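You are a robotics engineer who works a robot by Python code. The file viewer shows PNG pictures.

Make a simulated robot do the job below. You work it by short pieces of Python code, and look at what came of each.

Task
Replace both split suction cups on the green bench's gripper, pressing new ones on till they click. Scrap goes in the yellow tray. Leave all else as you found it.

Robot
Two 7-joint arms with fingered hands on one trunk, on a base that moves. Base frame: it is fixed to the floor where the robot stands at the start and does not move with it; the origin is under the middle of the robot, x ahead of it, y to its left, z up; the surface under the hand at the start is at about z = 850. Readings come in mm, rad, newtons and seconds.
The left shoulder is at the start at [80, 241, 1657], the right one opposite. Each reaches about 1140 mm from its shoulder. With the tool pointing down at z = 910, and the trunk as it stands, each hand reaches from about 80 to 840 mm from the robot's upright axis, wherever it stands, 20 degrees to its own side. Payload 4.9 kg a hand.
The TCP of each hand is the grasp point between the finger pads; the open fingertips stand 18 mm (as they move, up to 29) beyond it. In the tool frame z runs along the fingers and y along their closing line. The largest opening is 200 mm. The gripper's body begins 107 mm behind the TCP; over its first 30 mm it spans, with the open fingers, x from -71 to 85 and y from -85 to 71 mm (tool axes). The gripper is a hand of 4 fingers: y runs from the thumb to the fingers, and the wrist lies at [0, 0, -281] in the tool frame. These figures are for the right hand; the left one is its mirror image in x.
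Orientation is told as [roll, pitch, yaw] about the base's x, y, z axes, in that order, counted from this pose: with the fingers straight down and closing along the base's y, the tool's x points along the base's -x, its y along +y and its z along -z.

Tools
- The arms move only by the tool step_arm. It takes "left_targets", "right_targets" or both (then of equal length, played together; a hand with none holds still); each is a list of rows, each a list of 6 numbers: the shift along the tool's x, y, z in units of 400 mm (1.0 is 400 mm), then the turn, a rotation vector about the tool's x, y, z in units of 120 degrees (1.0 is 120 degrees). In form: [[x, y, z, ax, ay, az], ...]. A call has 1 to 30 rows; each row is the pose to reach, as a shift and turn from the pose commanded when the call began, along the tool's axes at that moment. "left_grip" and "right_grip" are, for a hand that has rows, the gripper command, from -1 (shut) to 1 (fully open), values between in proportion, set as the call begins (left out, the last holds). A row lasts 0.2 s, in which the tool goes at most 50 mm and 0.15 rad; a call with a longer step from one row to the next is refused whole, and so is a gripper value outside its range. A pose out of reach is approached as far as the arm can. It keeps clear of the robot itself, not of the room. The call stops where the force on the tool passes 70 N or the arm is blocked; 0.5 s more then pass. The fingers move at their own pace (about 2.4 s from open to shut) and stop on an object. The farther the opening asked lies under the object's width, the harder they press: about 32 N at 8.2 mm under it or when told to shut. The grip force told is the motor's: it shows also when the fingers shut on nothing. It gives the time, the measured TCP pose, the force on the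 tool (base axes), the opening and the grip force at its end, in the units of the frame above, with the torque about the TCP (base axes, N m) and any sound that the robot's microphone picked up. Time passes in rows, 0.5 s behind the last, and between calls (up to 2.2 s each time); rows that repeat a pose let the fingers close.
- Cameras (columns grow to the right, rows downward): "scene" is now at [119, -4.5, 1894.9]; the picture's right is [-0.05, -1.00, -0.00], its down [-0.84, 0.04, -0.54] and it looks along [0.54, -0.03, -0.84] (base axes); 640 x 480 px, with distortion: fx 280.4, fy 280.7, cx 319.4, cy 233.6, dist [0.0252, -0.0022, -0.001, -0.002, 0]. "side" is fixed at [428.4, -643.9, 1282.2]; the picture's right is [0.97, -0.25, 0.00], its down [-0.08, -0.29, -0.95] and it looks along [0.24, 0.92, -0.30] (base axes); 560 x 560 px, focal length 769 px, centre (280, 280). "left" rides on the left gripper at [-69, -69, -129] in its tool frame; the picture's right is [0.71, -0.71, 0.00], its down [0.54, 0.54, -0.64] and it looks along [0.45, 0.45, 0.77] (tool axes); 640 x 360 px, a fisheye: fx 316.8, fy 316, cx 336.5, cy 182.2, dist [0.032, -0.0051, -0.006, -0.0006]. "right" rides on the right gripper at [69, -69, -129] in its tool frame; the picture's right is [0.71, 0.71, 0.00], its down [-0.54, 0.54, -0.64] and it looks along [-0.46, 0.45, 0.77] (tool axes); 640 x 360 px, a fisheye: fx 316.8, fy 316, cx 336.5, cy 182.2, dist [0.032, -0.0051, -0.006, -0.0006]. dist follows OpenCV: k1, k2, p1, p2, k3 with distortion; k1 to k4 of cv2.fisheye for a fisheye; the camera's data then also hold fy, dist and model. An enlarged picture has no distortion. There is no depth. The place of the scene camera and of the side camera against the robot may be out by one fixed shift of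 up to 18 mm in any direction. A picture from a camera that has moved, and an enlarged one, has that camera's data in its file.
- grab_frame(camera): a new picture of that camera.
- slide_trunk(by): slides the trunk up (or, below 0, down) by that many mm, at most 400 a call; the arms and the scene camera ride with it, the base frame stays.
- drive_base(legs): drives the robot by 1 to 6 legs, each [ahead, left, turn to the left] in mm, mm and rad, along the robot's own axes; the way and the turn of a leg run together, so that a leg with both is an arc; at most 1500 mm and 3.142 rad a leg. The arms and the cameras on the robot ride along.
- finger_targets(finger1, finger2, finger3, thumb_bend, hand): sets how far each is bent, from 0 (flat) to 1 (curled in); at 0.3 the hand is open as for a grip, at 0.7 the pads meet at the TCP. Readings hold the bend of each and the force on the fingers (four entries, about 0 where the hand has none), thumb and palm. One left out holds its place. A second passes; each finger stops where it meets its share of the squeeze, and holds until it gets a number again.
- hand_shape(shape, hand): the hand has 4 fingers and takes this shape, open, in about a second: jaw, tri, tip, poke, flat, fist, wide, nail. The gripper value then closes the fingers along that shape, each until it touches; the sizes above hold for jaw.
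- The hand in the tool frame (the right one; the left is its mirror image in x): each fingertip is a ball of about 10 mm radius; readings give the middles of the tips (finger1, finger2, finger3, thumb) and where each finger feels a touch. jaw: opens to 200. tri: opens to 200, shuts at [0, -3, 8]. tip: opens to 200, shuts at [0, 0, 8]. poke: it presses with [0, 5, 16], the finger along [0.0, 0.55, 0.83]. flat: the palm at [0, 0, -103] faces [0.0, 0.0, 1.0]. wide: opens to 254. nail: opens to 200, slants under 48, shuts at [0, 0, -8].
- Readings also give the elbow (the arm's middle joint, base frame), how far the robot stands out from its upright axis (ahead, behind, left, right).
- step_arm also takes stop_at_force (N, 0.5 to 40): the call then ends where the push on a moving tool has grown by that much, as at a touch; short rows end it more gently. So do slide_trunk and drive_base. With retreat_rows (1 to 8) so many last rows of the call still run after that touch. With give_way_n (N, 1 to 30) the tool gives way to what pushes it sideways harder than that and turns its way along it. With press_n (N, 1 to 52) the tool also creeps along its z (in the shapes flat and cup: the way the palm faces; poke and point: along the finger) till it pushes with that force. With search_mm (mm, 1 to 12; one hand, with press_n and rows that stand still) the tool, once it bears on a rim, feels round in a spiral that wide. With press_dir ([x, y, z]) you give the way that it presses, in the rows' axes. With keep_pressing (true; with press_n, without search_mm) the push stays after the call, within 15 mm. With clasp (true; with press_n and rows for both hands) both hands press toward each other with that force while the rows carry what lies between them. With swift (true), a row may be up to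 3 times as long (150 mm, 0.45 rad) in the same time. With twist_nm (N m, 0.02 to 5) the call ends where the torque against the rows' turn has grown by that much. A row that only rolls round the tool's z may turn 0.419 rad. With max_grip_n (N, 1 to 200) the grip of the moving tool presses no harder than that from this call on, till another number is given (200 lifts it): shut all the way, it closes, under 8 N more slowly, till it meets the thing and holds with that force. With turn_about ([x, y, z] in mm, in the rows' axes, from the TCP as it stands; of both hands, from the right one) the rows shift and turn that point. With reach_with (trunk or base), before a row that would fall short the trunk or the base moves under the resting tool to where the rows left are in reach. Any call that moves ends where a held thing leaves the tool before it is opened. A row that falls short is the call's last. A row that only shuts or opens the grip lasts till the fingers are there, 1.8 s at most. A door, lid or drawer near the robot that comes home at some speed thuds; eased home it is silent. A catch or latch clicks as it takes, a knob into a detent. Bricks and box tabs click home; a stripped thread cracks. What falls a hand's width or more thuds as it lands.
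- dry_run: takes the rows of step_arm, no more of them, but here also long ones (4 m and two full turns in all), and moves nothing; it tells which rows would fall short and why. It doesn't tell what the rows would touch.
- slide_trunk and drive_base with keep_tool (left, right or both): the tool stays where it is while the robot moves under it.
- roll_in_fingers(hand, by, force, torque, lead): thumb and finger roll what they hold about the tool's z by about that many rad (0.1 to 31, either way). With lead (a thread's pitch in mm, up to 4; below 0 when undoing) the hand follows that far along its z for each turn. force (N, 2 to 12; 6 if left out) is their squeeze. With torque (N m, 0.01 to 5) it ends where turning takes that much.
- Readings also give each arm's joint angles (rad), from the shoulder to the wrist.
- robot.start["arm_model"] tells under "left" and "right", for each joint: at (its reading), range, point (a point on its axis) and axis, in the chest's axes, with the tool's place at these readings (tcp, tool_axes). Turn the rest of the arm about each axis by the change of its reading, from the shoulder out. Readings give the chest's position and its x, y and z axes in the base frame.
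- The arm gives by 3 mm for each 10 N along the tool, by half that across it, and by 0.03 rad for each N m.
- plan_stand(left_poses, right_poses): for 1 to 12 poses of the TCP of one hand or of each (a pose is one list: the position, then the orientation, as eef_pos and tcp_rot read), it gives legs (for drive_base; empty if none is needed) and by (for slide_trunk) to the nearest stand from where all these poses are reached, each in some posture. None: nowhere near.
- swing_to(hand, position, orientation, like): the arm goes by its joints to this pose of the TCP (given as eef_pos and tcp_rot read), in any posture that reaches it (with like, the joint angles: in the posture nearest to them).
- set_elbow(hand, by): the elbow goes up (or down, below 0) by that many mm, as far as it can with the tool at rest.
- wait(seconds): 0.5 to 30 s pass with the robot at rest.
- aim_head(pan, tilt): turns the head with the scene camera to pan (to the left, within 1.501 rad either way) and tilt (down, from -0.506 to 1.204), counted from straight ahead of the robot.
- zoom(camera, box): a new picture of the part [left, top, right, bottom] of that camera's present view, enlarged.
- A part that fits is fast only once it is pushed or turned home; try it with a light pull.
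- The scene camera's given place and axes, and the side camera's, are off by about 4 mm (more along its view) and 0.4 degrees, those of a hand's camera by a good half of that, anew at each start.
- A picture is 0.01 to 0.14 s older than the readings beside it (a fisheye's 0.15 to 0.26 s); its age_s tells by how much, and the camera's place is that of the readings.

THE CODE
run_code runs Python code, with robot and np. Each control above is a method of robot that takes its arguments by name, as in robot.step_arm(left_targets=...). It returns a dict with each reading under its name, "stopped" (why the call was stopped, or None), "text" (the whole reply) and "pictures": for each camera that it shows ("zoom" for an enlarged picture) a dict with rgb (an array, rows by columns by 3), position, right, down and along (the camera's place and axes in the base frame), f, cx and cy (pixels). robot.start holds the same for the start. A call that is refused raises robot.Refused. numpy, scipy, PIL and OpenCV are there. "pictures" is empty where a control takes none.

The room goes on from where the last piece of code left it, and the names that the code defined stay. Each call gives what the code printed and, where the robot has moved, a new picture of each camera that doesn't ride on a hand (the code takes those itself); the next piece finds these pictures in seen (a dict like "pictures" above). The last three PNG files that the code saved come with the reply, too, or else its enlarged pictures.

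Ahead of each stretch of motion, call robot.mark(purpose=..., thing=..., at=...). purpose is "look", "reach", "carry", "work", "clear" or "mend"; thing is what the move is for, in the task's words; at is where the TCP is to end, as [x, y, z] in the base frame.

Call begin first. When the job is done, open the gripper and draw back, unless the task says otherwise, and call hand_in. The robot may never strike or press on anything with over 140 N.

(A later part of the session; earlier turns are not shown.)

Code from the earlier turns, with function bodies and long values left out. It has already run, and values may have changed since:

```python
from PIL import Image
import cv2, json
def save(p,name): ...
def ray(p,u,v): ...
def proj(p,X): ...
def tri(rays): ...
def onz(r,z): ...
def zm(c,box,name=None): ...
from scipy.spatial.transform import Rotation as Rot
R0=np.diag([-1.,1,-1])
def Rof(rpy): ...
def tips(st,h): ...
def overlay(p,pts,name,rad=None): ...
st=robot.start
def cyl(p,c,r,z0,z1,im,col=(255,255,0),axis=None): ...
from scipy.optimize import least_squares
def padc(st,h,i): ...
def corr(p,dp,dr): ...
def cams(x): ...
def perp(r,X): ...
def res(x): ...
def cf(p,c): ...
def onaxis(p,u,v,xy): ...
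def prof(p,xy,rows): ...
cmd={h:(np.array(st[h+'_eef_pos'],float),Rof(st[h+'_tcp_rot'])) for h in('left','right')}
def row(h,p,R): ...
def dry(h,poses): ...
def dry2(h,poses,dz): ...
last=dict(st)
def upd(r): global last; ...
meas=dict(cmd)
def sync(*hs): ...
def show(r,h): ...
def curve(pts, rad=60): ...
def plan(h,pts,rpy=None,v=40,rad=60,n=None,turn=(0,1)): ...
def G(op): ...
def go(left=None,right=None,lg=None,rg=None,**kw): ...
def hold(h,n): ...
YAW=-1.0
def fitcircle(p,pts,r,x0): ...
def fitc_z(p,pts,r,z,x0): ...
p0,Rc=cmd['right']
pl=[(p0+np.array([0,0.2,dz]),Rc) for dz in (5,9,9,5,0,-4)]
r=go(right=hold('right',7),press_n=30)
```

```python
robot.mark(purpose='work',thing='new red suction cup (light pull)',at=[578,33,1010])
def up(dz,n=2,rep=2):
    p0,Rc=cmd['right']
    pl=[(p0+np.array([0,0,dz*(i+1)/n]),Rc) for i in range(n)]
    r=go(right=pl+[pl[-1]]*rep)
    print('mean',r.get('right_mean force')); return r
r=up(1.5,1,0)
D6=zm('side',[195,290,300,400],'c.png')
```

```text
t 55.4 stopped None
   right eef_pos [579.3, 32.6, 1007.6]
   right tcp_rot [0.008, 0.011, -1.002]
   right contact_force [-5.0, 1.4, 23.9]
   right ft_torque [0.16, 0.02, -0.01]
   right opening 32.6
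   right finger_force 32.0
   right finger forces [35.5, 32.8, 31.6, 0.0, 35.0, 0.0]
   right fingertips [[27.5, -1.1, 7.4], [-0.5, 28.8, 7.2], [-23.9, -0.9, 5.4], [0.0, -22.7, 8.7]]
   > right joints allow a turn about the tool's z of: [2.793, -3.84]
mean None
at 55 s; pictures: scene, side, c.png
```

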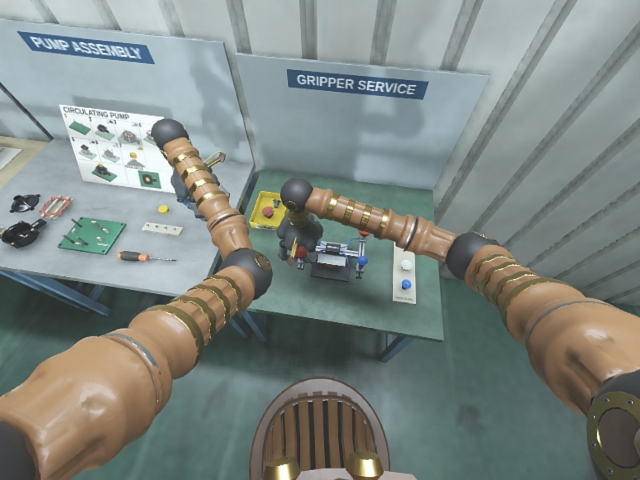

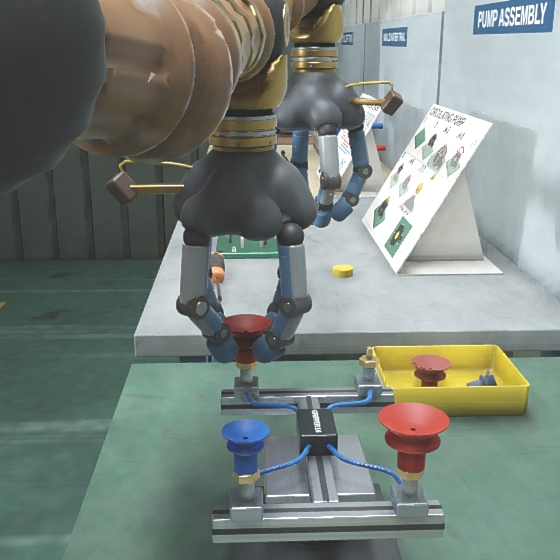

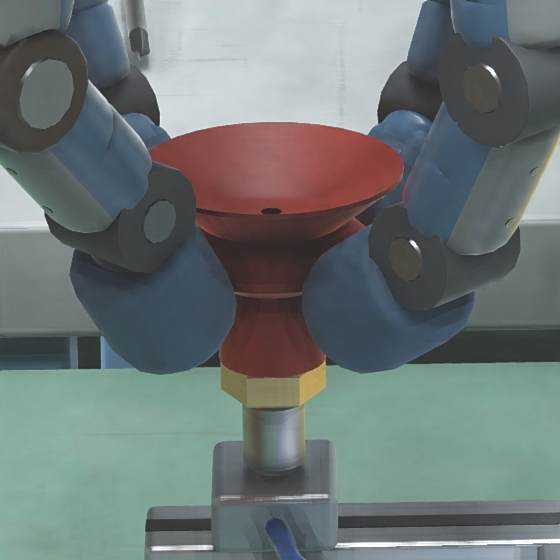

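```python
r=up(7.0,4,2)
fz=r['right_mean force'][2]
if fz>-3 and 'pop' not in r['text']:
    r=up(min((fz+4.2)/3.2,3),2,2)
D6=zm('side',[195,290,300,400],'c.png')
```

```text
t 56.7 stopped None
   right eef_pos [579.2, 34.2, 1008.2]
   right tcp_rot [0.005, 0.008, -1.0]
   right contact_force [-1.7, 1.9, 9.1]
   right ft_torque [0.15, -0.04, 0.02]
   right opening 32.5
   right finger_force 32.3
   right finger forces [34.1, 34.0, 30.4, 0.0, 34.0, 0.0]
   right fingertips [[27.8, 0.2, 6.8], [-0.2, 27.5, 7.2], [-23.9, -0.9, 5.4], [0.0, -22.7, 8.7]]
   > right joints allow a turn about the tool's z of: [2.793, -3.84]
mean [-2.43, 1.4, 9.56]
t 57.6 stopped None
   right eef_pos [579.3, 34.2, 1008.3]
   right tcp_rot [0.003, 0.008, -1.0]
   right contact_force [-2.7, 1.8, 4.2]
   right ft_torque [0.14, -0.04, 0.02]
   right opening 32.6
   right finger_force 32.0
   right finger forces [33.9, 33.6, 29.7, 0.1, 33.9, 0.1]
   right fingertips [[27.8, 0.2, 6.8], [-0.2, 27.5, 7.2], [-23.9, -0.9, 5.4], [0.0, -22.7, 8.7]]
   > right joints allow a turn about the tool's z of: [2.793, -3.84]
mean [-3.49, 2.37, 4.14]
at 58 s; pictures: scene, side, c.png
```

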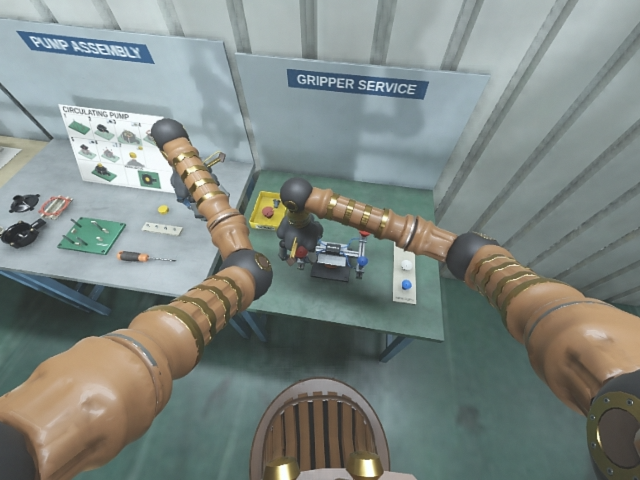

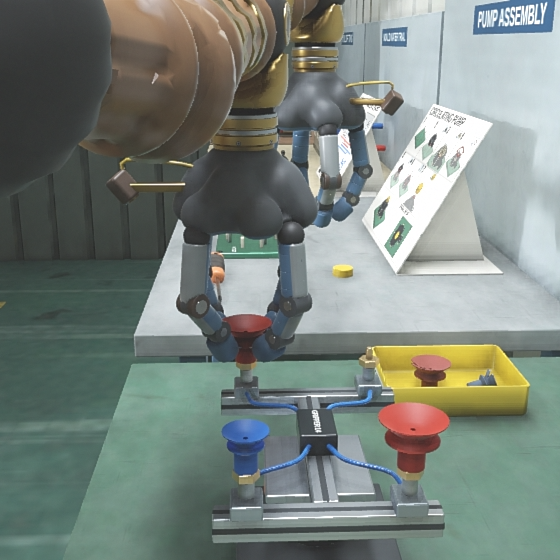

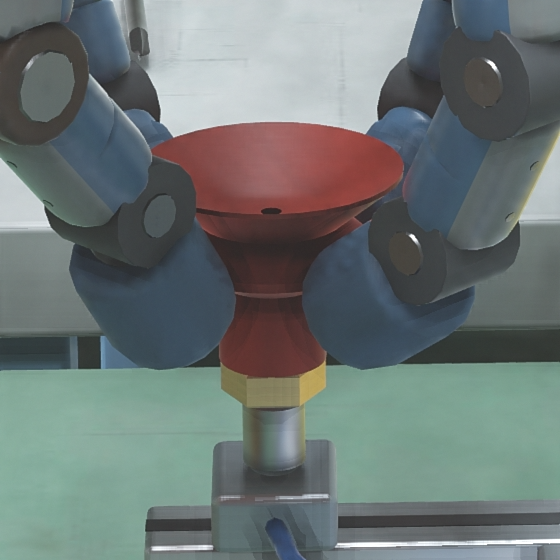

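```python
r=up(4.2,2,2)
D6=zm('side',[195,290,300,400],'c.png')
```

```text
t 58.5 stopped None
   right eef_pos [579.1, 34.1, 1008.7]
   right tcp_rot [0.003, 0.005, -1.003]
   right contact_force [0.3, 2.6, -6.5]
   right ft_torque [0.14, -0.04, 0.03]
   right opening 32.3
   right finger_force 31.6
   right finger forces [32.3, 33.7, 28.2, 0.0, 31.7, 0.0]
   right fingertips [[27.8, 0.2, 6.8], [-0.2, 27.5, 7.2], [-23.2, 0.7, 6.8], [0.0, -22.7, 8.7]]
   > right joints allow a turn about the tool's z of: [2.793, -3.84]
mean [-0.53, 2.6, -5.14]
at 59 s; pictures: scene, side, c.png
```

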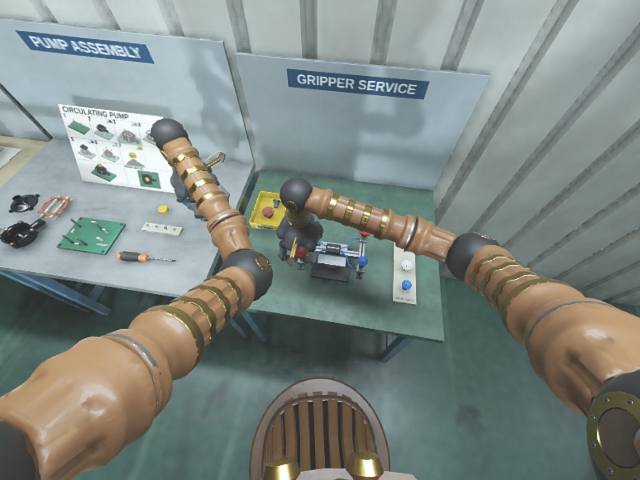

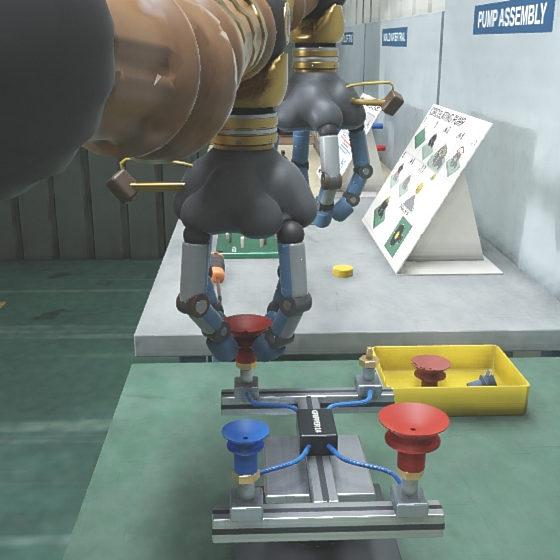

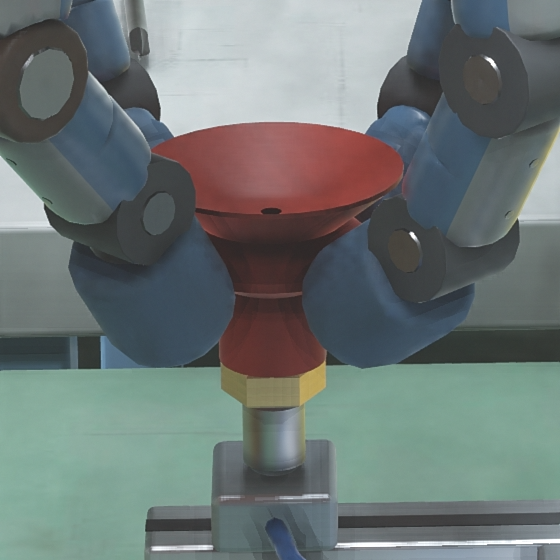

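```python
robot.mark(purpose='clear',thing='new red suction cup',at=[578,34,1008])
p0,Rc=cmd['right']
r=go(right=[(p0+np.array([0,0,-2.5]),Rc)]*4,rg=70)
sync('right')
if r['right_opening']>64 and r['stopped'] is None:
    robot.mark(purpose='reach',thing='new blue suction cup',at=[499.5,-326.5,887])
    p0=cmd['right'][0]
    r=go(right=plan('right',[[p0[0],p0[1],1075],[499.5,-326.5,1075],[499.5,-326.5,918]],[0,0,YAW],rad=80,v=36))
    print(r['right_joint angles'])
    save(robot.grab_frame(camera='right')['pictures']['right'],'a.png')
    Rz=zm('right',[280,80,390,190],'b.png')
    zm('scene',[280,215,420,310],'c.png')
```

```text
t 59.8 stopped None
   right eef_pos [578.8, 31.1, 1008.1]
   right tcp_rot [-0.002, 0.007, -1.004]
   right contact_force [-0.1, -0.1, -0.7]
   right ft_torque [-0.02, 0.01, -0.01]
   right opening 71.0
   right finger_force 0.1
   right finger forces [0.0, 0.0, 0.1, 0.0, 0.0, 0.1]
   right fingertips [[46.7, -0.3, 7.6], [0.6, 46.3, 8.3], [-43.3, -0.1, 8.2], [0.5, -44.3, 7.3]]
   > right joints allow a turn about the tool's z of: [2.793, -3.84]
t 64.2 stopped None
   right eef_pos [499.8, -323.2, 919.3]
   right tcp_rot [0.0, -0.003, -1.002]
   right contact_force [-0.8, -0.2, -0.3]
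   right ft_torque [0.03, 0.0, -0.01]
   right opening 71.1
   right finger_force 0.2
   right finger forces [0.1, 0.1, 0.0, 0.0, 0.1, 0.0]
   right fingertips [[45.1, -0.1, 7.8], [0.0, 45.0, 7.7], [-44.3, 0.5, 7.6], [-0.1, -45.2, 7.2]]
   > right joints allow a turn about the tool's z of: [3.491, -3.665]
[1.407, 0.894, -2.044, 1.901, 0.77, -1.436, 0.152]
at 64 s; pictures: scene, side, a.png, b.png, c.png
```

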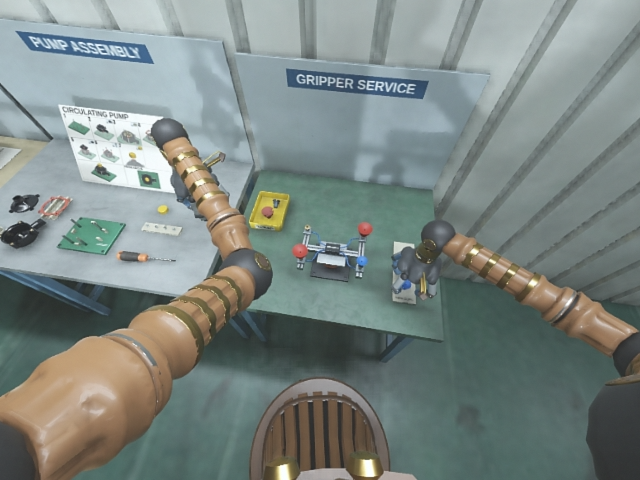

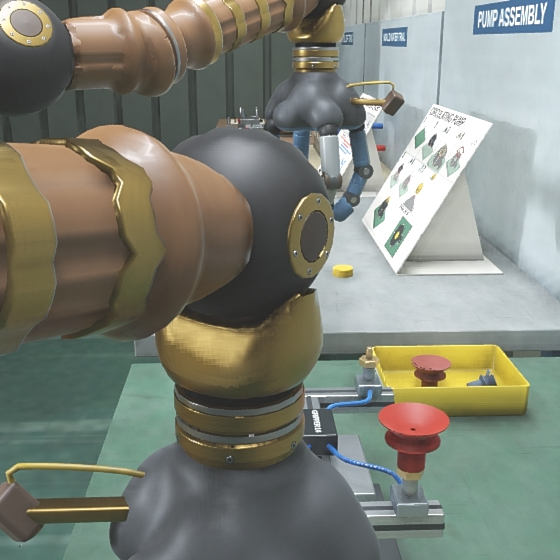

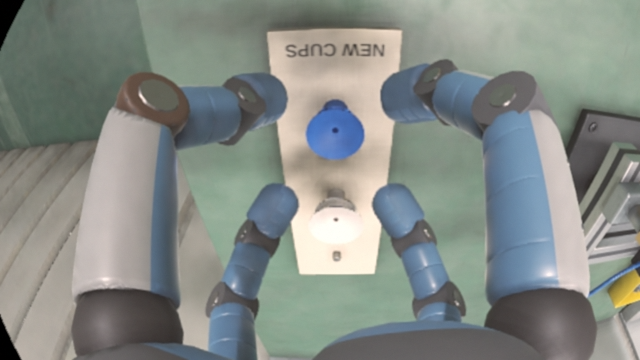

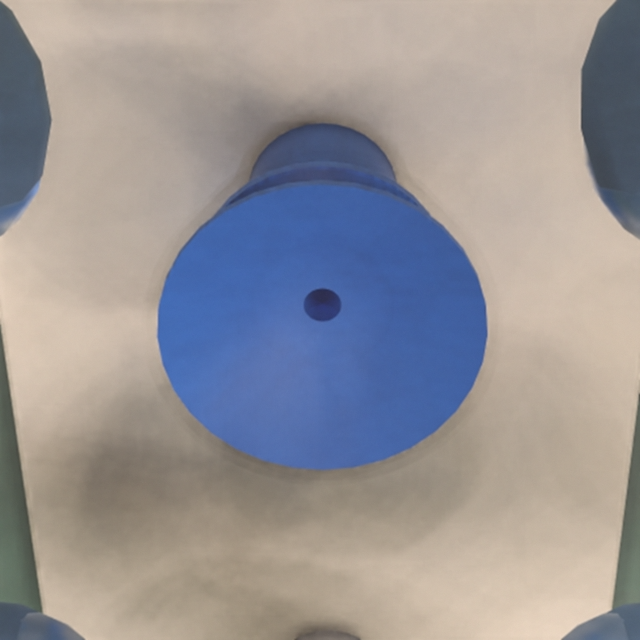

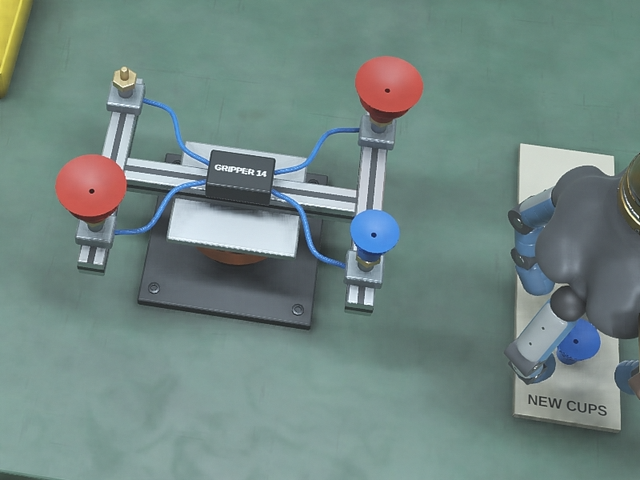

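```python
c,e_=fitcircle(Rz,[(158,320),(487,320),(322,181),(322,469)],17.05,[500,-324,890])
d=c-meas['right'][0]; print(c,e_,'rel',d)
tgt=cmd['right'][0]+np.array([d[0]+1.5,d[1]+0.6,0]); 
# rim is 32 over the cup's foot; TCP goes 29 over the foot
zrim=onz(ray(Rz,322.5,305),884); print('hole on z=884',zrim-meas['right'][0])
tgt[2]=cmd['right'][0][2]+(886.5-meas['right'][0][2])
print(tgt,cmd['right'][0])
if np.linalg.norm(d[:2])<6:
    r=go(right=plan('right',[tgt],v=18),rg=48)
    Rz2=zm('right',[280,100,390,210],'b.png')
```

```text
[ 500.1 -324.   893.3] 0.13259560990481134 rel [  0.3  -0.8 -26. ]
hole on z=884 [  2.4  -1.3 -35.3]
[ 501.3 -326.7  885.2] [ 499.5 -326.5  918. ]
t 65.5 stopped None
   right eef_pos [503.0, -324.4, 887.9]
   right tcp_rot [-0.002, -0.003, -1.002]
   right contact_force [-0.5, -0.3, 0.6]
   right ft_torque [0.01, 0.0, -0.01]
   right opening 47.8
   right finger_force 0.0
   right finger forces [0.0, 0.0, 0.1, 0.1, 0.0, 0.1]
   right fingertips [[27.7, -0.3, 5.1], [-0.2, 26.1, 5.1], [-26.5, -0.3, 4.5], [0.0, -28.5, 4.4]]
   > right joints allow a turn about the tool's z of: [3.491, -3.665]
at 66 s; pictures: scene, side, b.png
```

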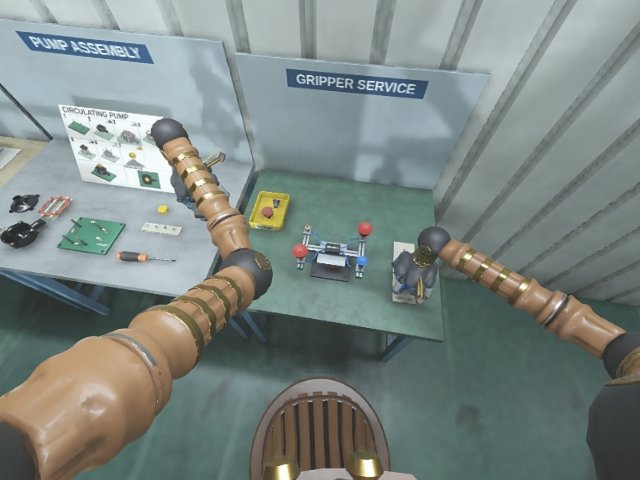

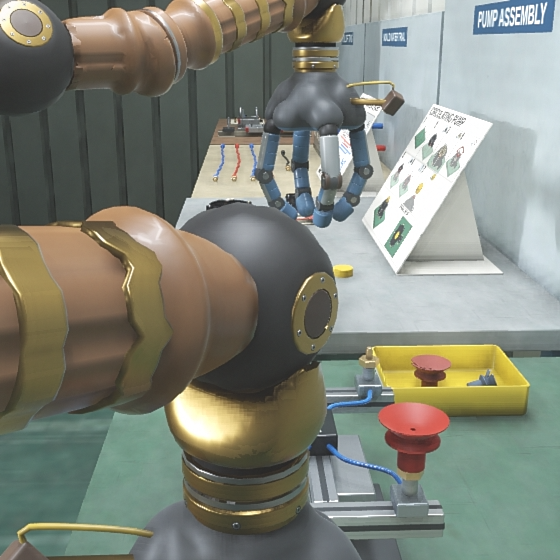

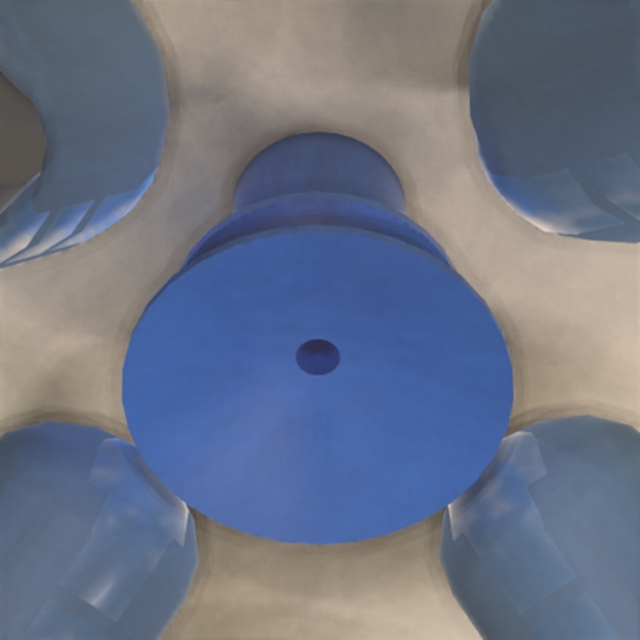

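```python
c,e_=fitcircle(Rz2,[(122,385),(513,385),(318,226),(318,544)],17.05,[500,-324,890])
d=c-meas['right'][0]; print(c,e_,'rel',d)
if np.linalg.norm(d[:2]+[1.5,.6])<2.5 and 2<d[2]<7.5:
    r=go(right=hold('right',7),rg=0)
    print(r.get('right_touch'))
    save(robot.grab_frame(camera='right')['pictures']['right'],'a.png')
    Rz3=zm('right',[280,100,390,210],'b.png')
```

```text
[ 498.7 -326.5  894.2] 0.17594239538445677 rel [-4.3 -2.1  6.3]
at 66 s; pictures: none, as the robot has not moved
```

```python
p_=robot.start['pictures']['right']; Rs=Rof(st['right_tcp_rot'])
Mc=Rs.T@np.c_[p_['right'],p_['down'],p_['along']]; tc=Rs.T@(p_['position']-np.array(st['right_eef_pos']))
def tcp_of(p):
    Rt=np.c_[p['right'],p['down'],p['along']]@np.linalg.inv(Mc); return p['position']-Rt@tc,Rt
print(tc, tcp_of(Rz2)[0], tcp_of(Rz)[0], meas['right'][0])
print('rel',c-tcp_of(Rz2)[0])
```

```text
[  68.3  -69.3 -127.9] [ 502.3 -325.8  889.6] [ 501.4 -323.1  922.2] [ 503.  -324.4  887.9]
rel [-3.6 -0.7  4.6]
at 66 s; pictures: none, as the robot has not moved
```

```python
r=go(right=hold('right',7),rg=0)
print(r.get('right_touch'))
save(robot.grab_frame(camera='right')['pictures']['right'],'a.png')
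Rz3=zm('right',[280,100,390,210],'b.png')
```

```text
t 68.0 stopped None
   right eef_pos [503.2, -324.5, 888.0]
   right tcp_rot [0.0, -0.003, -1.002]
   right contact_force [0.9, 0.1, 0.4]
   right ft_torque [0.0, 0.0, 0.04]
   right opening 22.7
   right finger_force 32.2
   right finger forces [29.7, 29.3, 28.9, 0.1, 27.7, 0.0]
   right fingertips [[20.7, -0.4, 6.5], [0.5, 20.9, 7.9], [-17.6, 0.0, 7.1], [-0.4, -17.9, 5.9]]
   > right joints allow a turn about the tool's z of: [3.491, -3.665]
[[14.4, 1.3, 6.5], [1.1, 15.0, 7.3], [-11.8, 0.6, 7.5], [1.7, -11.7, 5.1]]
at 68 s; pictures: scene, side, a.png, b.png
```

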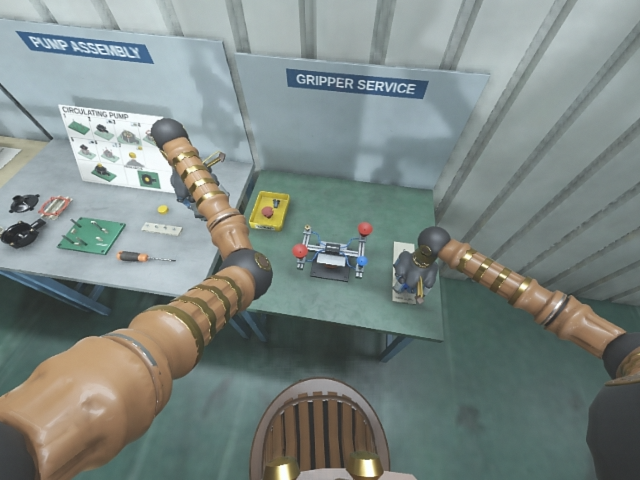

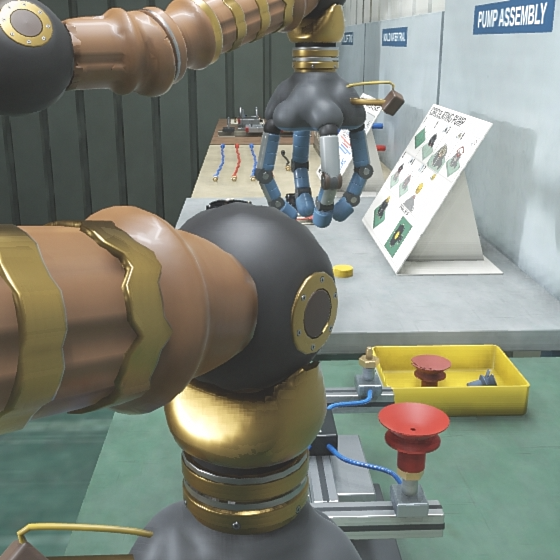

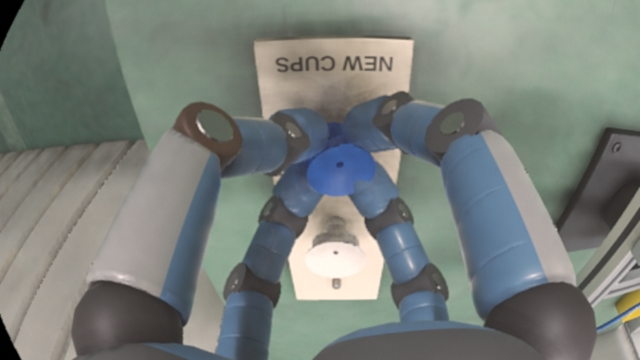

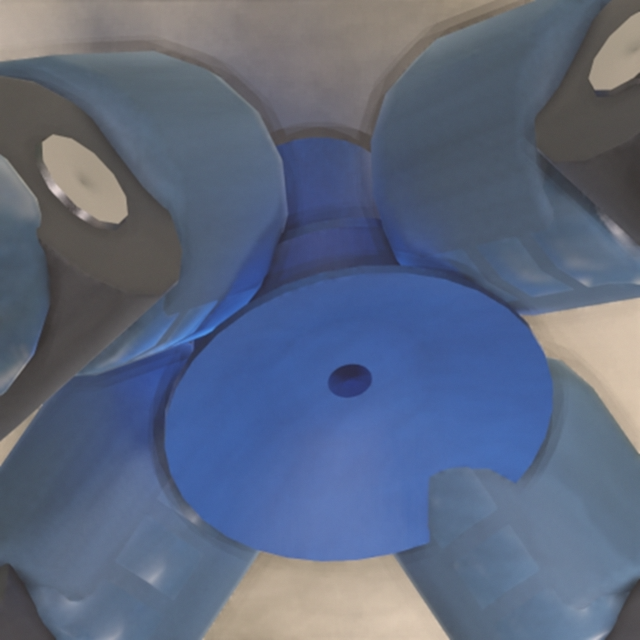

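```python
robot.mark(purpose='carry',thing='new blue suction cup',at=[696,9,1050])
p0,Rc=cmd['right']
r=go(right=[(p0+np.array([0,0,dz]),Rc) for dz in (4,10,19,32)])
print(r.get('right_touch'))
save(robot.grab_frame(camera='right')['pictures']['right'],'a.png')
Rz3=zm('right',[280,100,390,210],'b.png')
zm('scene',[375,235,445,310],'c.png')
```

```text
t 69.2 stopped None
   right eef_pos [503.0, -324.4, 919.3]
   right tcp_rot [0.0, -0.003, -1.002]
   right contact_force [-0.1, -0.7, 0.3]
   right ft_torque [-0.01, -0.04, -0.02]
   right opening 22.7
   right finger_force 31.9
   right finger forces [30.5, 29.5, 28.7, 0.0, 26.7, 0.1]
   right fingertips [[20.7, -0.4, 6.5], [0.5, 20.9, 7.9], [-17.6, 0.0, 7.1], [-0.4, -17.9, 5.9]]
   > right joints allow a turn about the tool's z of: [3.491, -3.665]
[[14.8, 1.7, 7.2], [0.1, 14.3, 7.4], [-12.1, 0.8, 7.7], [0.5, -12.7, 4.7]]
at 69 s; pictures: scene, side, a.png, b.png, c.png
```

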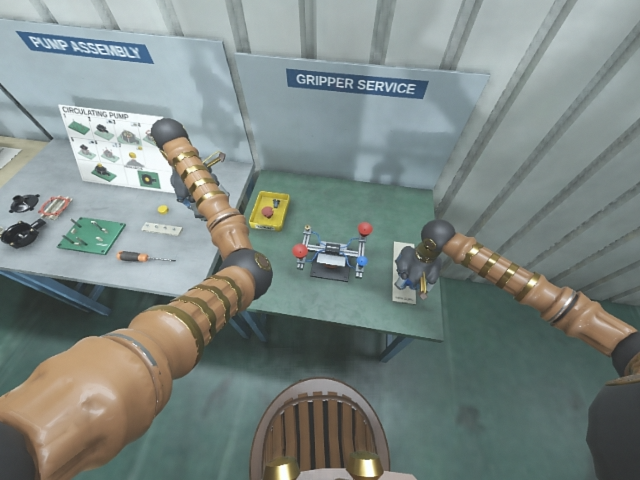

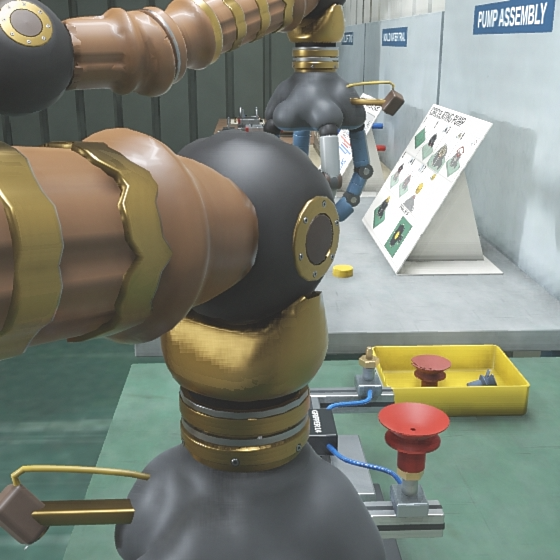

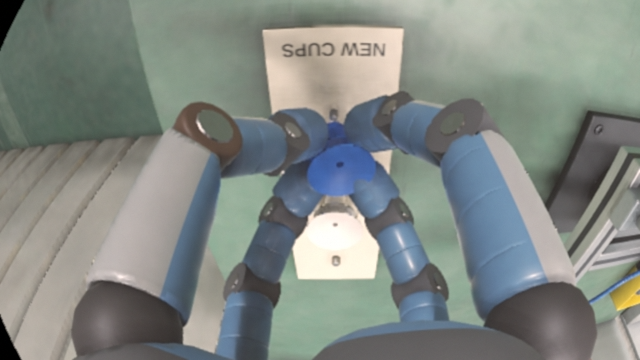

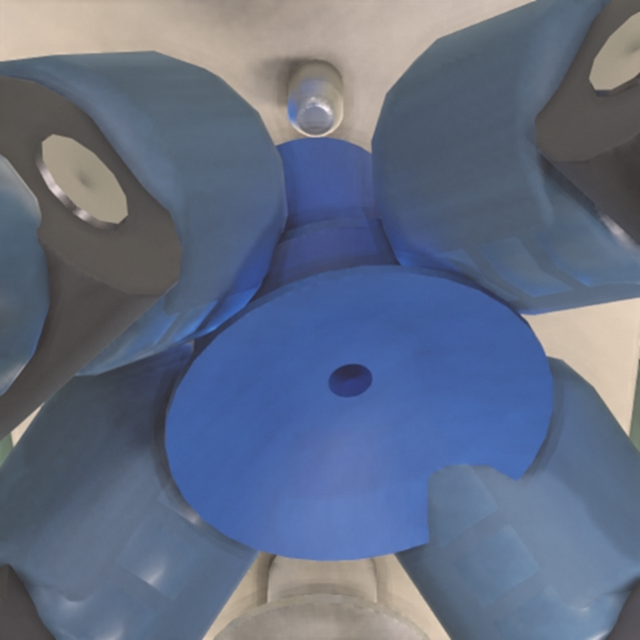

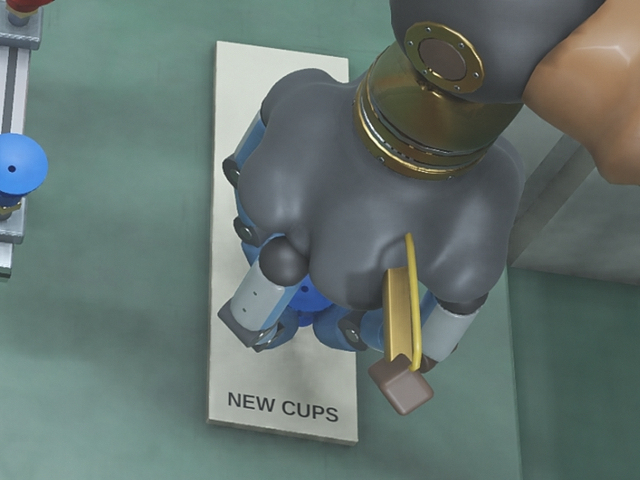

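```python
def axis_of(x): 
    a=np.array([x[3],x[4],1.]); return a/np.linalg.norm(a)
def circ_res(p,pts,b,a,h,r):
    c=b+a*h; out=[]
    for q in pts:
        o,d=ray(p,*q); t=((c-o)@a)/(d@a); out.append(np.linalg.norm(o+t*d-c)-r)
    return out
def pt_res(p,q,X):
    o,d=ray(p,*q); return list(np.cross(X-o,d))
def fitcup(p,lip,hole,neck,x0,hh=26,hl=32.3):
    def f(x):
        b,a=x[:3],axis_of(x)
        return circ_res(p,lip,b,a,hl,17.05)+pt_res(p,hole,b+a*hh)+circ_res(p,neck,b,a,0,8.6)
    s=least_squares(f,x0); return s.x,np.abs(s.fun).max()
np.set_printoptions(precision=3,suppress=True)
xu,e_=fitcup(Rz2,[(122,385),(513,385),(318,226),(318,544)],(318,356.5),[(318,132),(235,192),(403,192)],[500,-325,860,0,0]); print('upright',xu,e_)
xt,e_=fitcup(Rz3,[(164,425),(553,400),(370,265),(345,559),(260,550),(200,523),(520,315)],(350.5,380.5),[(322,138),(280,146),(368,152)],[500,-325,890,0,0]); print('tilted',xt,e_)
def draw_cup(p,x,name):
    im=p['rgb'].copy(); b,a=x[:3],axis_of(x); e1=np.cross(a,[0,1,0]); e1/=np.linalg.norm(e1); e2=np.cross(a,e1)
    for h,r in((32.3,17.05),(26,2),(20.5,13.6),(0,8.6)):
        pts=np.array([proj(p,b+a*h+r*(np.cos(t)*e1+np.sin(t)*e2)) for t in np.linspace(0,2*np.pi,60)])
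        cv2.polylines(im,[np.round(pts*8).astype(np.int32)],True,(255,255,0),1,cv2.LINE_AA,3)
    Image.fromarray(im).save(name)
draw_cup(Rz2,xu,'a.png'); draw_cup(Rz3,xt,'b.png')
tt,Rt=tcp_of(Rz3); print('foot rel',xt[:3]-tt, 'upright foot rel',xu[:3]-tcp_of(Rz2)[0])
```

```text
upright [ 500.128 -326.924  860.96    -0.021    0.008] 0.12872677757043505
tilted [ 499.899 -326.528  893.63     0.087    0.127] 0.5313438674279389
foot rel [ -3.353  -1.666 -26.318] upright foot rel [ -2.204  -1.138 -28.674]
at 69 s; pictures: a.png, b.png
```

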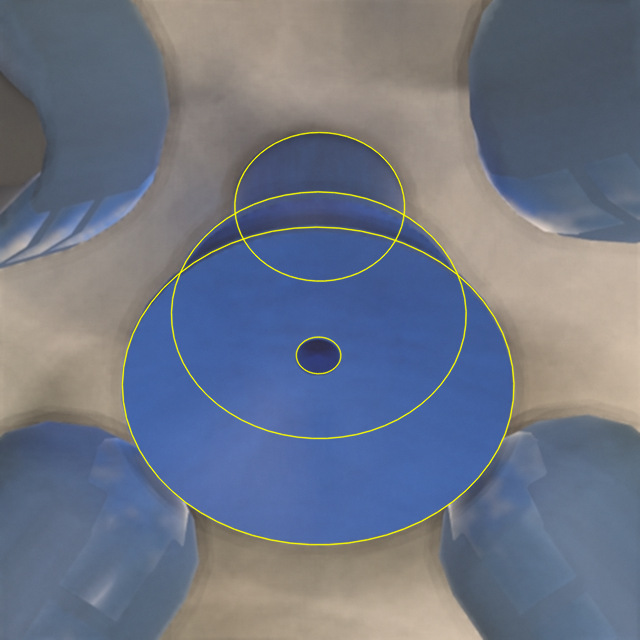

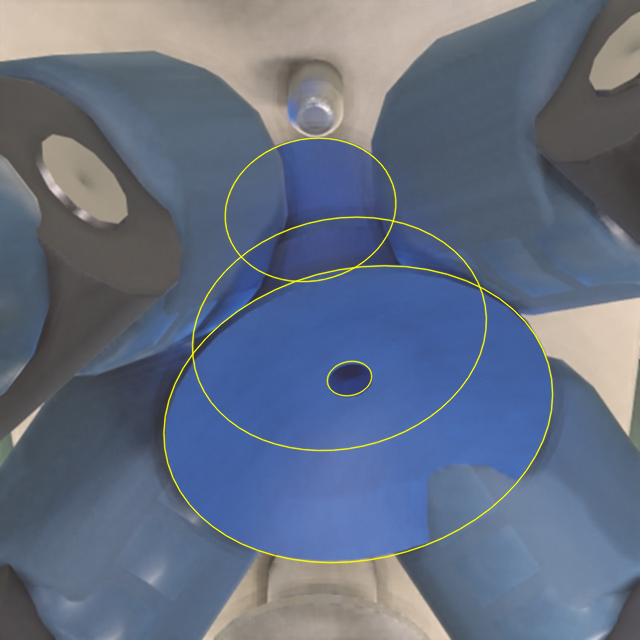

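```python
np.set_printoptions(precision=2,suppress=True)
Rb=Rot.from_rotvec([0.105,-0.10,0]).as_matrix()@cmd['right'][1]
eb=Rot.from_matrix(Rb@R0).as_euler('xyz'); print(eb)
p0=cmd['right'][0]
pl=plan('right',[[p0[0],p0[1],1085],[693.8,7.2,1078],[693.8,7.2,1046]],eb,rad=100,v=36,turn=(0.1,.85))
print(robot.dry_run(right_targets=[row('right',*q) for q in pl])['text'])
r=go(right=pl)
print(r['right_joint angles'],r.get('right_touch'))
save(robot.grab_frame(camera='right')['pictures']['right'],'a.png')
Rz4=zm('right',[280,85,400,205],'b.png')
D6=zm('side',[320,275,425,385],'c.png')
```

```text
[ 0.14  0.03 -1.  ]
every row is in reach
right fingertips at the last pose, as now bent (base frame): [[683.0, 27.0, 1041.0], [712.0, 21.0, 1042.0], [704.0, -5.0, 1040.0], [680.0, 0.0, 1038.0]]
t 73.6 stopped None
   right eef_pos [694.2, 9.1, 1048.4]
   right tcp_rot [0.142, 0.033, -0.999]
   right contact_force [0.0, -0.6, 0.1]
   right ft_torque [0.01, 0.0, 0.03]
   right opening 22.4
   right finger_force 32.0
   right finger forces [32.2, 32.0, 27.7, 0.0, 23.3, 0.1]
   right fingertips [[20.7, -0.4, 6.5], [0.5, 20.9, 7.9], [-17.6, 0.0, 7.1], [-0.4, -17.9, 5.9]]
   > right joints allow a turn about the tool's z of: [2.967, -3.665]
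[0.449, 0.93, -1.457, 1.562, 0.885, -1.515, 0.476] [[15.8, 0.8, 7.1], [1.1, 15.0, 7.8], [-12.3, 1.4, 5.9], [1.4, -12.3, 4.3]]
at 74 s; pictures: scene, side, a.png, b.png, c.png
```

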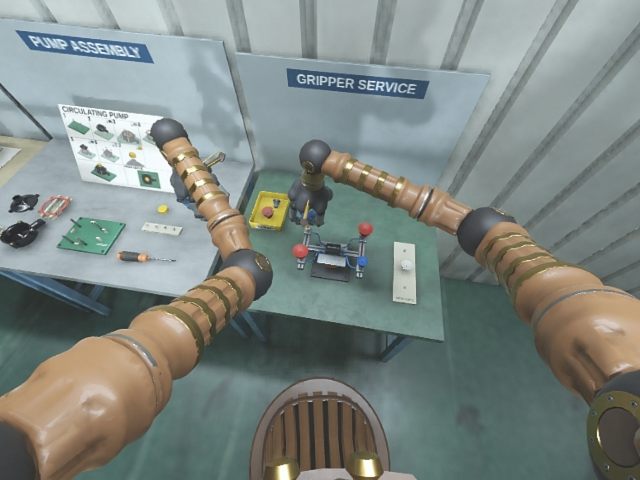

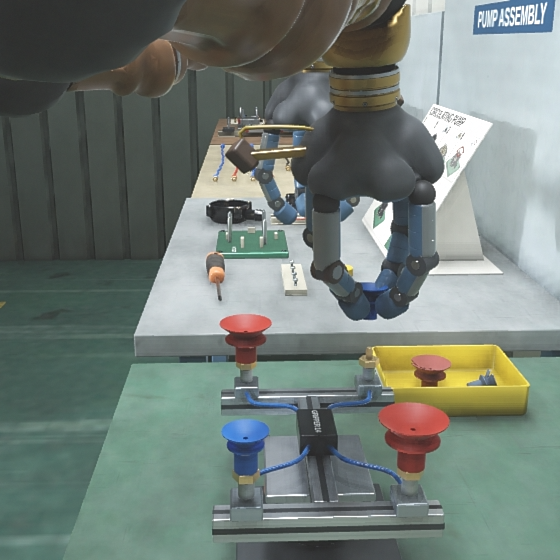

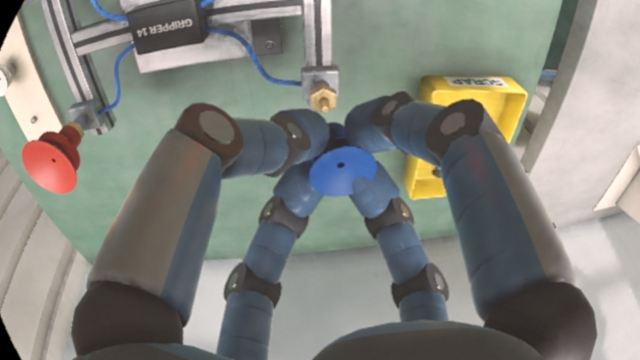

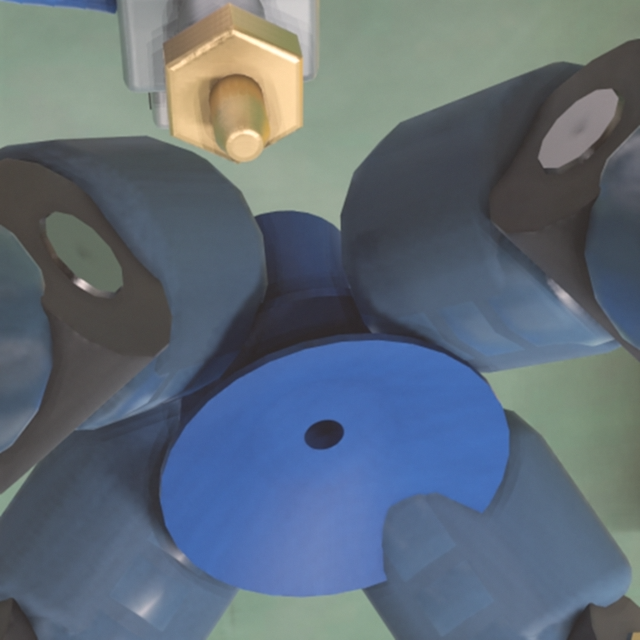

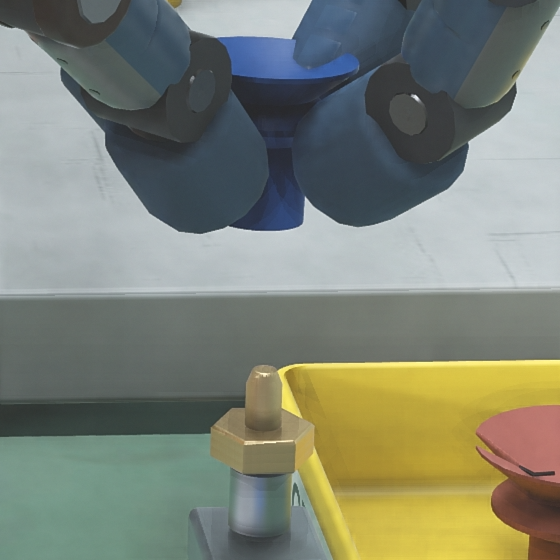

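```python
N=np.array([696.6,11.8,989.6])
def anchor(p,q,X):
    o,d=ray(p,*q); off=(X-o)-((X-o)@d)*d
    p=dict(p); p['position']=p['position']+off; return p,off
Ds,o1=anchor(cf(D6,'side'),(264.5,370),N); Rh,o2=anchor(Rz4,(244.5,144.5),N); print(o1,o2)
def sil_res(p,q,b,a,h,r):
    # distance in mm from the pixel's ray to the circle (3D)
    o,d=ray(p,*q); e1=np.cross(a,[0,1,0]); e1/=np.linalg.norm(e1); e2=np.cross(a,e1)
    t=np.linspace(0,2*np.pi,1441); Cc=b+a*h+r*(np.cos(t)[:,None]*e1+np.sin(t)[:,None]*e2)
    return np.linalg.norm(np.cross(Cc-o,d),axis=1).min()
def fit2(Rh,Ds,lip,hole,neck,slip,sneck,x0):
    def f(x):
        b,a=x[:3],axis_of(x)
        return circ_res(Rh,lip,b,a,32.3,17.05)+pt_res(Rh,hole,b+a*26)+circ_res(Rh,neck,b,a,0,8.6)+[sil_res(Ds,q,b,a,32.3,17.05) for q in slip]+[sil_res(Ds,q,b,a,0,8.6) for q in sneck]
    s=least_squares(f,x0,diff_step=None,x_scale=[1,1,1,.03,.03]); return s.x,s.fun
np.set_printoptions(precision=3,suppress=True)
xb,e_=fit2(Rh,Ds,[(160,490),(510,445),(365,333),(305,595),(235,588),(382,582),(190,562),(480,372),(250,365)],(324,434.5),[(290,211),(256,217),(338,229)],[(359,63),(275,79),(265,37)],[(303,222),(268,231),(228,225)],[696,11,1020,0.03,0.03])
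print(xb,e_)
draw_cup(Rh,xb,'a.png'); draw_cup(Ds,xb,'b.png')
print(tips(last,'right'))
```

```text
[0.06 0.08 0.23] [0.4  2.78 0.12]
[ 695.279   12.837 1020.404    0.026    0.06 ] [ 0.221  0.592  0.361  0.198  0.704  0.398  0.635  0.485  0.124  0.022
 -0.278  0.033  0.321  0.208  0.311  0.301  0.505  0.905  0.574  0.076
  0.114]
[[ 683.329   26.961 1042.595]
 [ 712.181   21.456 1043.556]
 [ 704.438   -4.954 1040.795]
 [ 680.068   -0.141 1040.017]]
at 74 s; pictures: a.png, b.png
```

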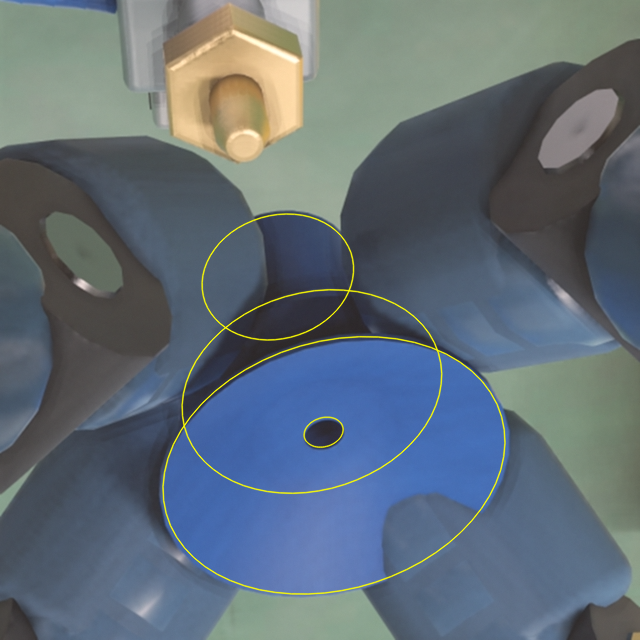

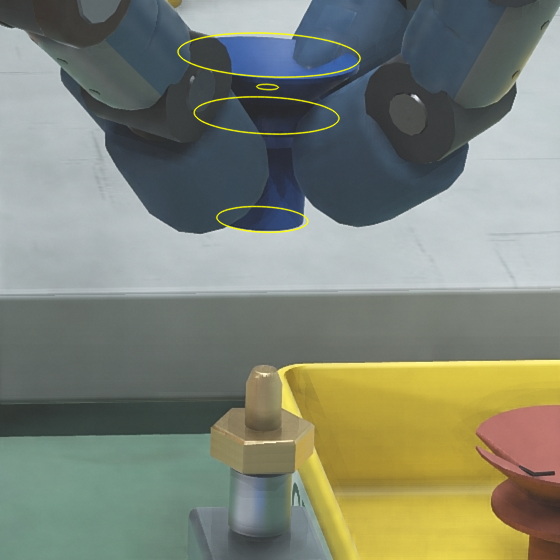

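```python
robot.mark(purpose='carry',thing='new blue suction cup',at=[695,7,1020])
p0,Rc=cmd['right']
foot_rel=np.array([694.6,13.1,1020.4])-meas['right'][0]
dR=Rot.from_rotvec([0.05,-0.042,0]).as_matrix()
p1=p0+np.array([1.8,-1.2,-28.0])+foot_rel-dR@foot_rel
e1=Rot.from_matrix(dR@Rc@R0).as_euler('xyz'); print(p1,e1)
r=go(right=plan('right',[p1],e1,v=12))
Rz4=zm('right',[280,85,400,205],'b.png')
D6=zm('side',[320,290,425,400],'c.png')
```

```text
[ 694.429    4.606 1017.724] [ 0.203  0.053 -0.995]
t 75.0 stopped None
   right eef_pos [694.4, 7.6, 1019.3]
   right tcp_rot [0.205, 0.048, -0.995]
   right contact_force [0.1, -0.1, 0.7]
   right ft_torque [-0.01, -0.04, 0.0]
   right opening 22.4
   right finger_force 32.2
   right finger forces [32.1, 32.2, 27.2, 0.1, 22.4, 0.0]
   right fingertips [[20.7, -0.4, 6.5], [0.5, 20.9, 7.9], [-17.6, 0.0, 7.1], [-0.4, -17.9, 5.9]]
   > right joints allow a turn about the tool's z of: [2.967, -3.665]
at 75 s; pictures: scene, side, b.png, c.png
```

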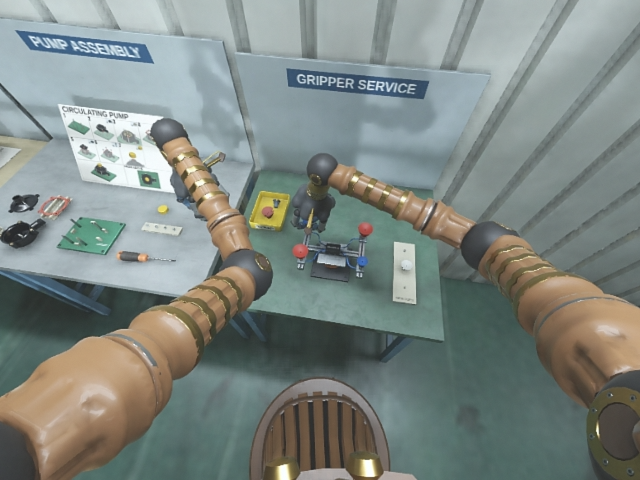

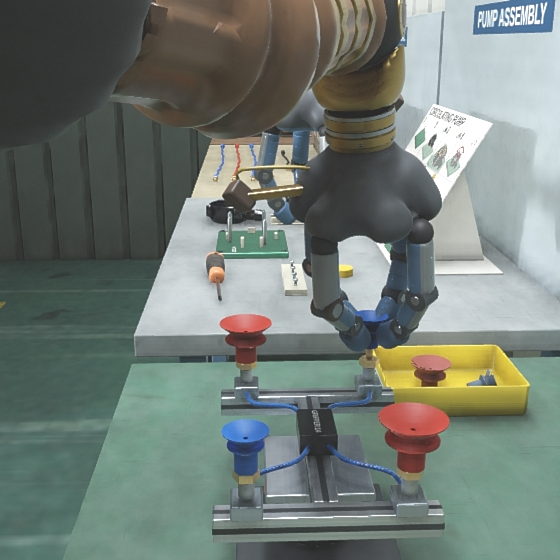

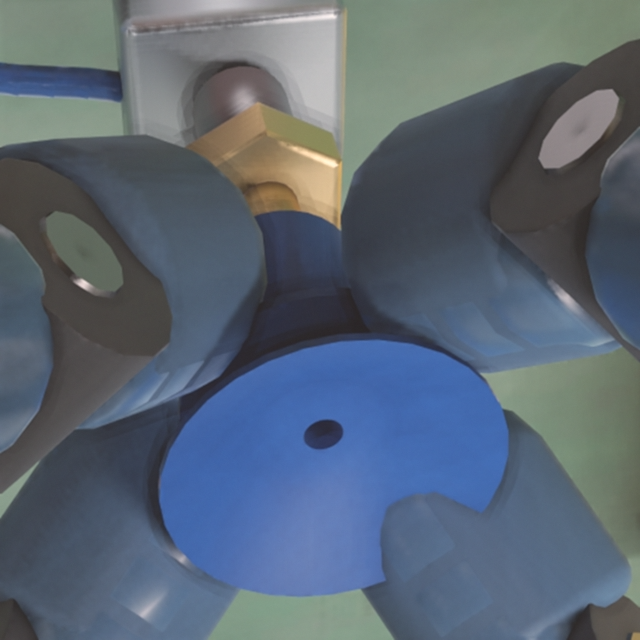

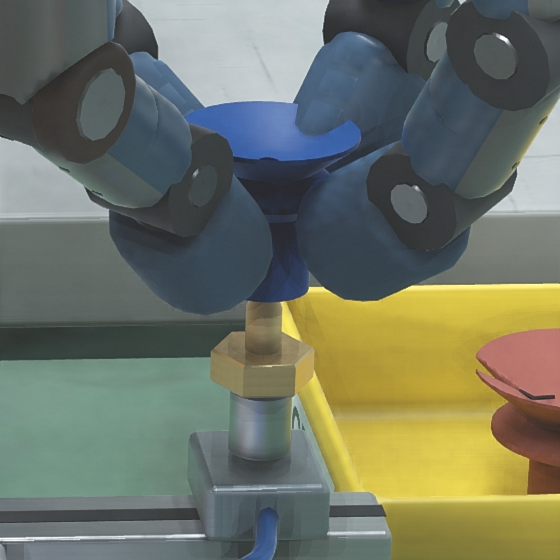

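```python
p0,Rc=cmd['right']
robot.mark(purpose='work',thing='new blue suction cup',at=[694.5,8,1006])
pl=[(p0+np.array([0.1,0.3,dz]),Rc) for dz in (-2,-5,-8,-11)]
r=go(right=pl,stop_at_force=10)
zm('side',[320,290,425,400],'a.png')
if r['stopped'] is None and r['right_contact_force'][2]<6:
    r=go(right=hold('right',7),press_n=25,press_dir=list(Rc.T@np.array([0,0,-1.])))
    print(r.get('right_mean force'))
Rz4=zm('right',[280,85,400,205],'b.png')
D6=zm('side',[320,290,425,400],'c.png')
```

```text
t 76.3 stopped None
   right eef_pos [696.0, 7.0, 1009.3]
   right tcp_rot [0.208, 0.049, -0.996]
   right contact_force [2.8, 1.6, 1.8]
   right ft_torque [0.06, -0.05, 0.03]
   right opening 22.5
   right finger_force 31.8
   right finger forces [33.4, 34.0, 27.5, 0.0, 21.4, 0.0]
   right fingertips [[20.7, -0.4, 6.5], [0.5, 20.9, 7.9], [-17.6, 0.0, 7.1], [-0.4, -17.9, 5.9]]
   > right joints allow a turn about the tool's z of: [2.967, -3.665]
t 78.2 stopped None
   right eef_pos [695.1, 4.0, 993.9]
   right tcp_rot [0.198, 0.051, -0.994]
   right contact_force [0.7, -3.0, 1.9]
   right ft_torque [-0.06, 0.15, 0.05]
   right opening 22.8
   right finger_force 32.1
   right finger forces [25.3, 24.8, 25.1, 0.0, 26.3, 0.1]
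   right fingertips [[17.4, -2.3, 4.4], [-0.6, 17.9, 6.1], [-10.2, 0.2, 2.9], [0.0, -9.6, 2.0]]
   > right joints allow a turn about the tool's z of: [2.967, -3.665]
   > heard: snap
[1.3, 0.81, 12.95]
at 78 s; pictures: scene, side, a.png, b.png, c.png
```

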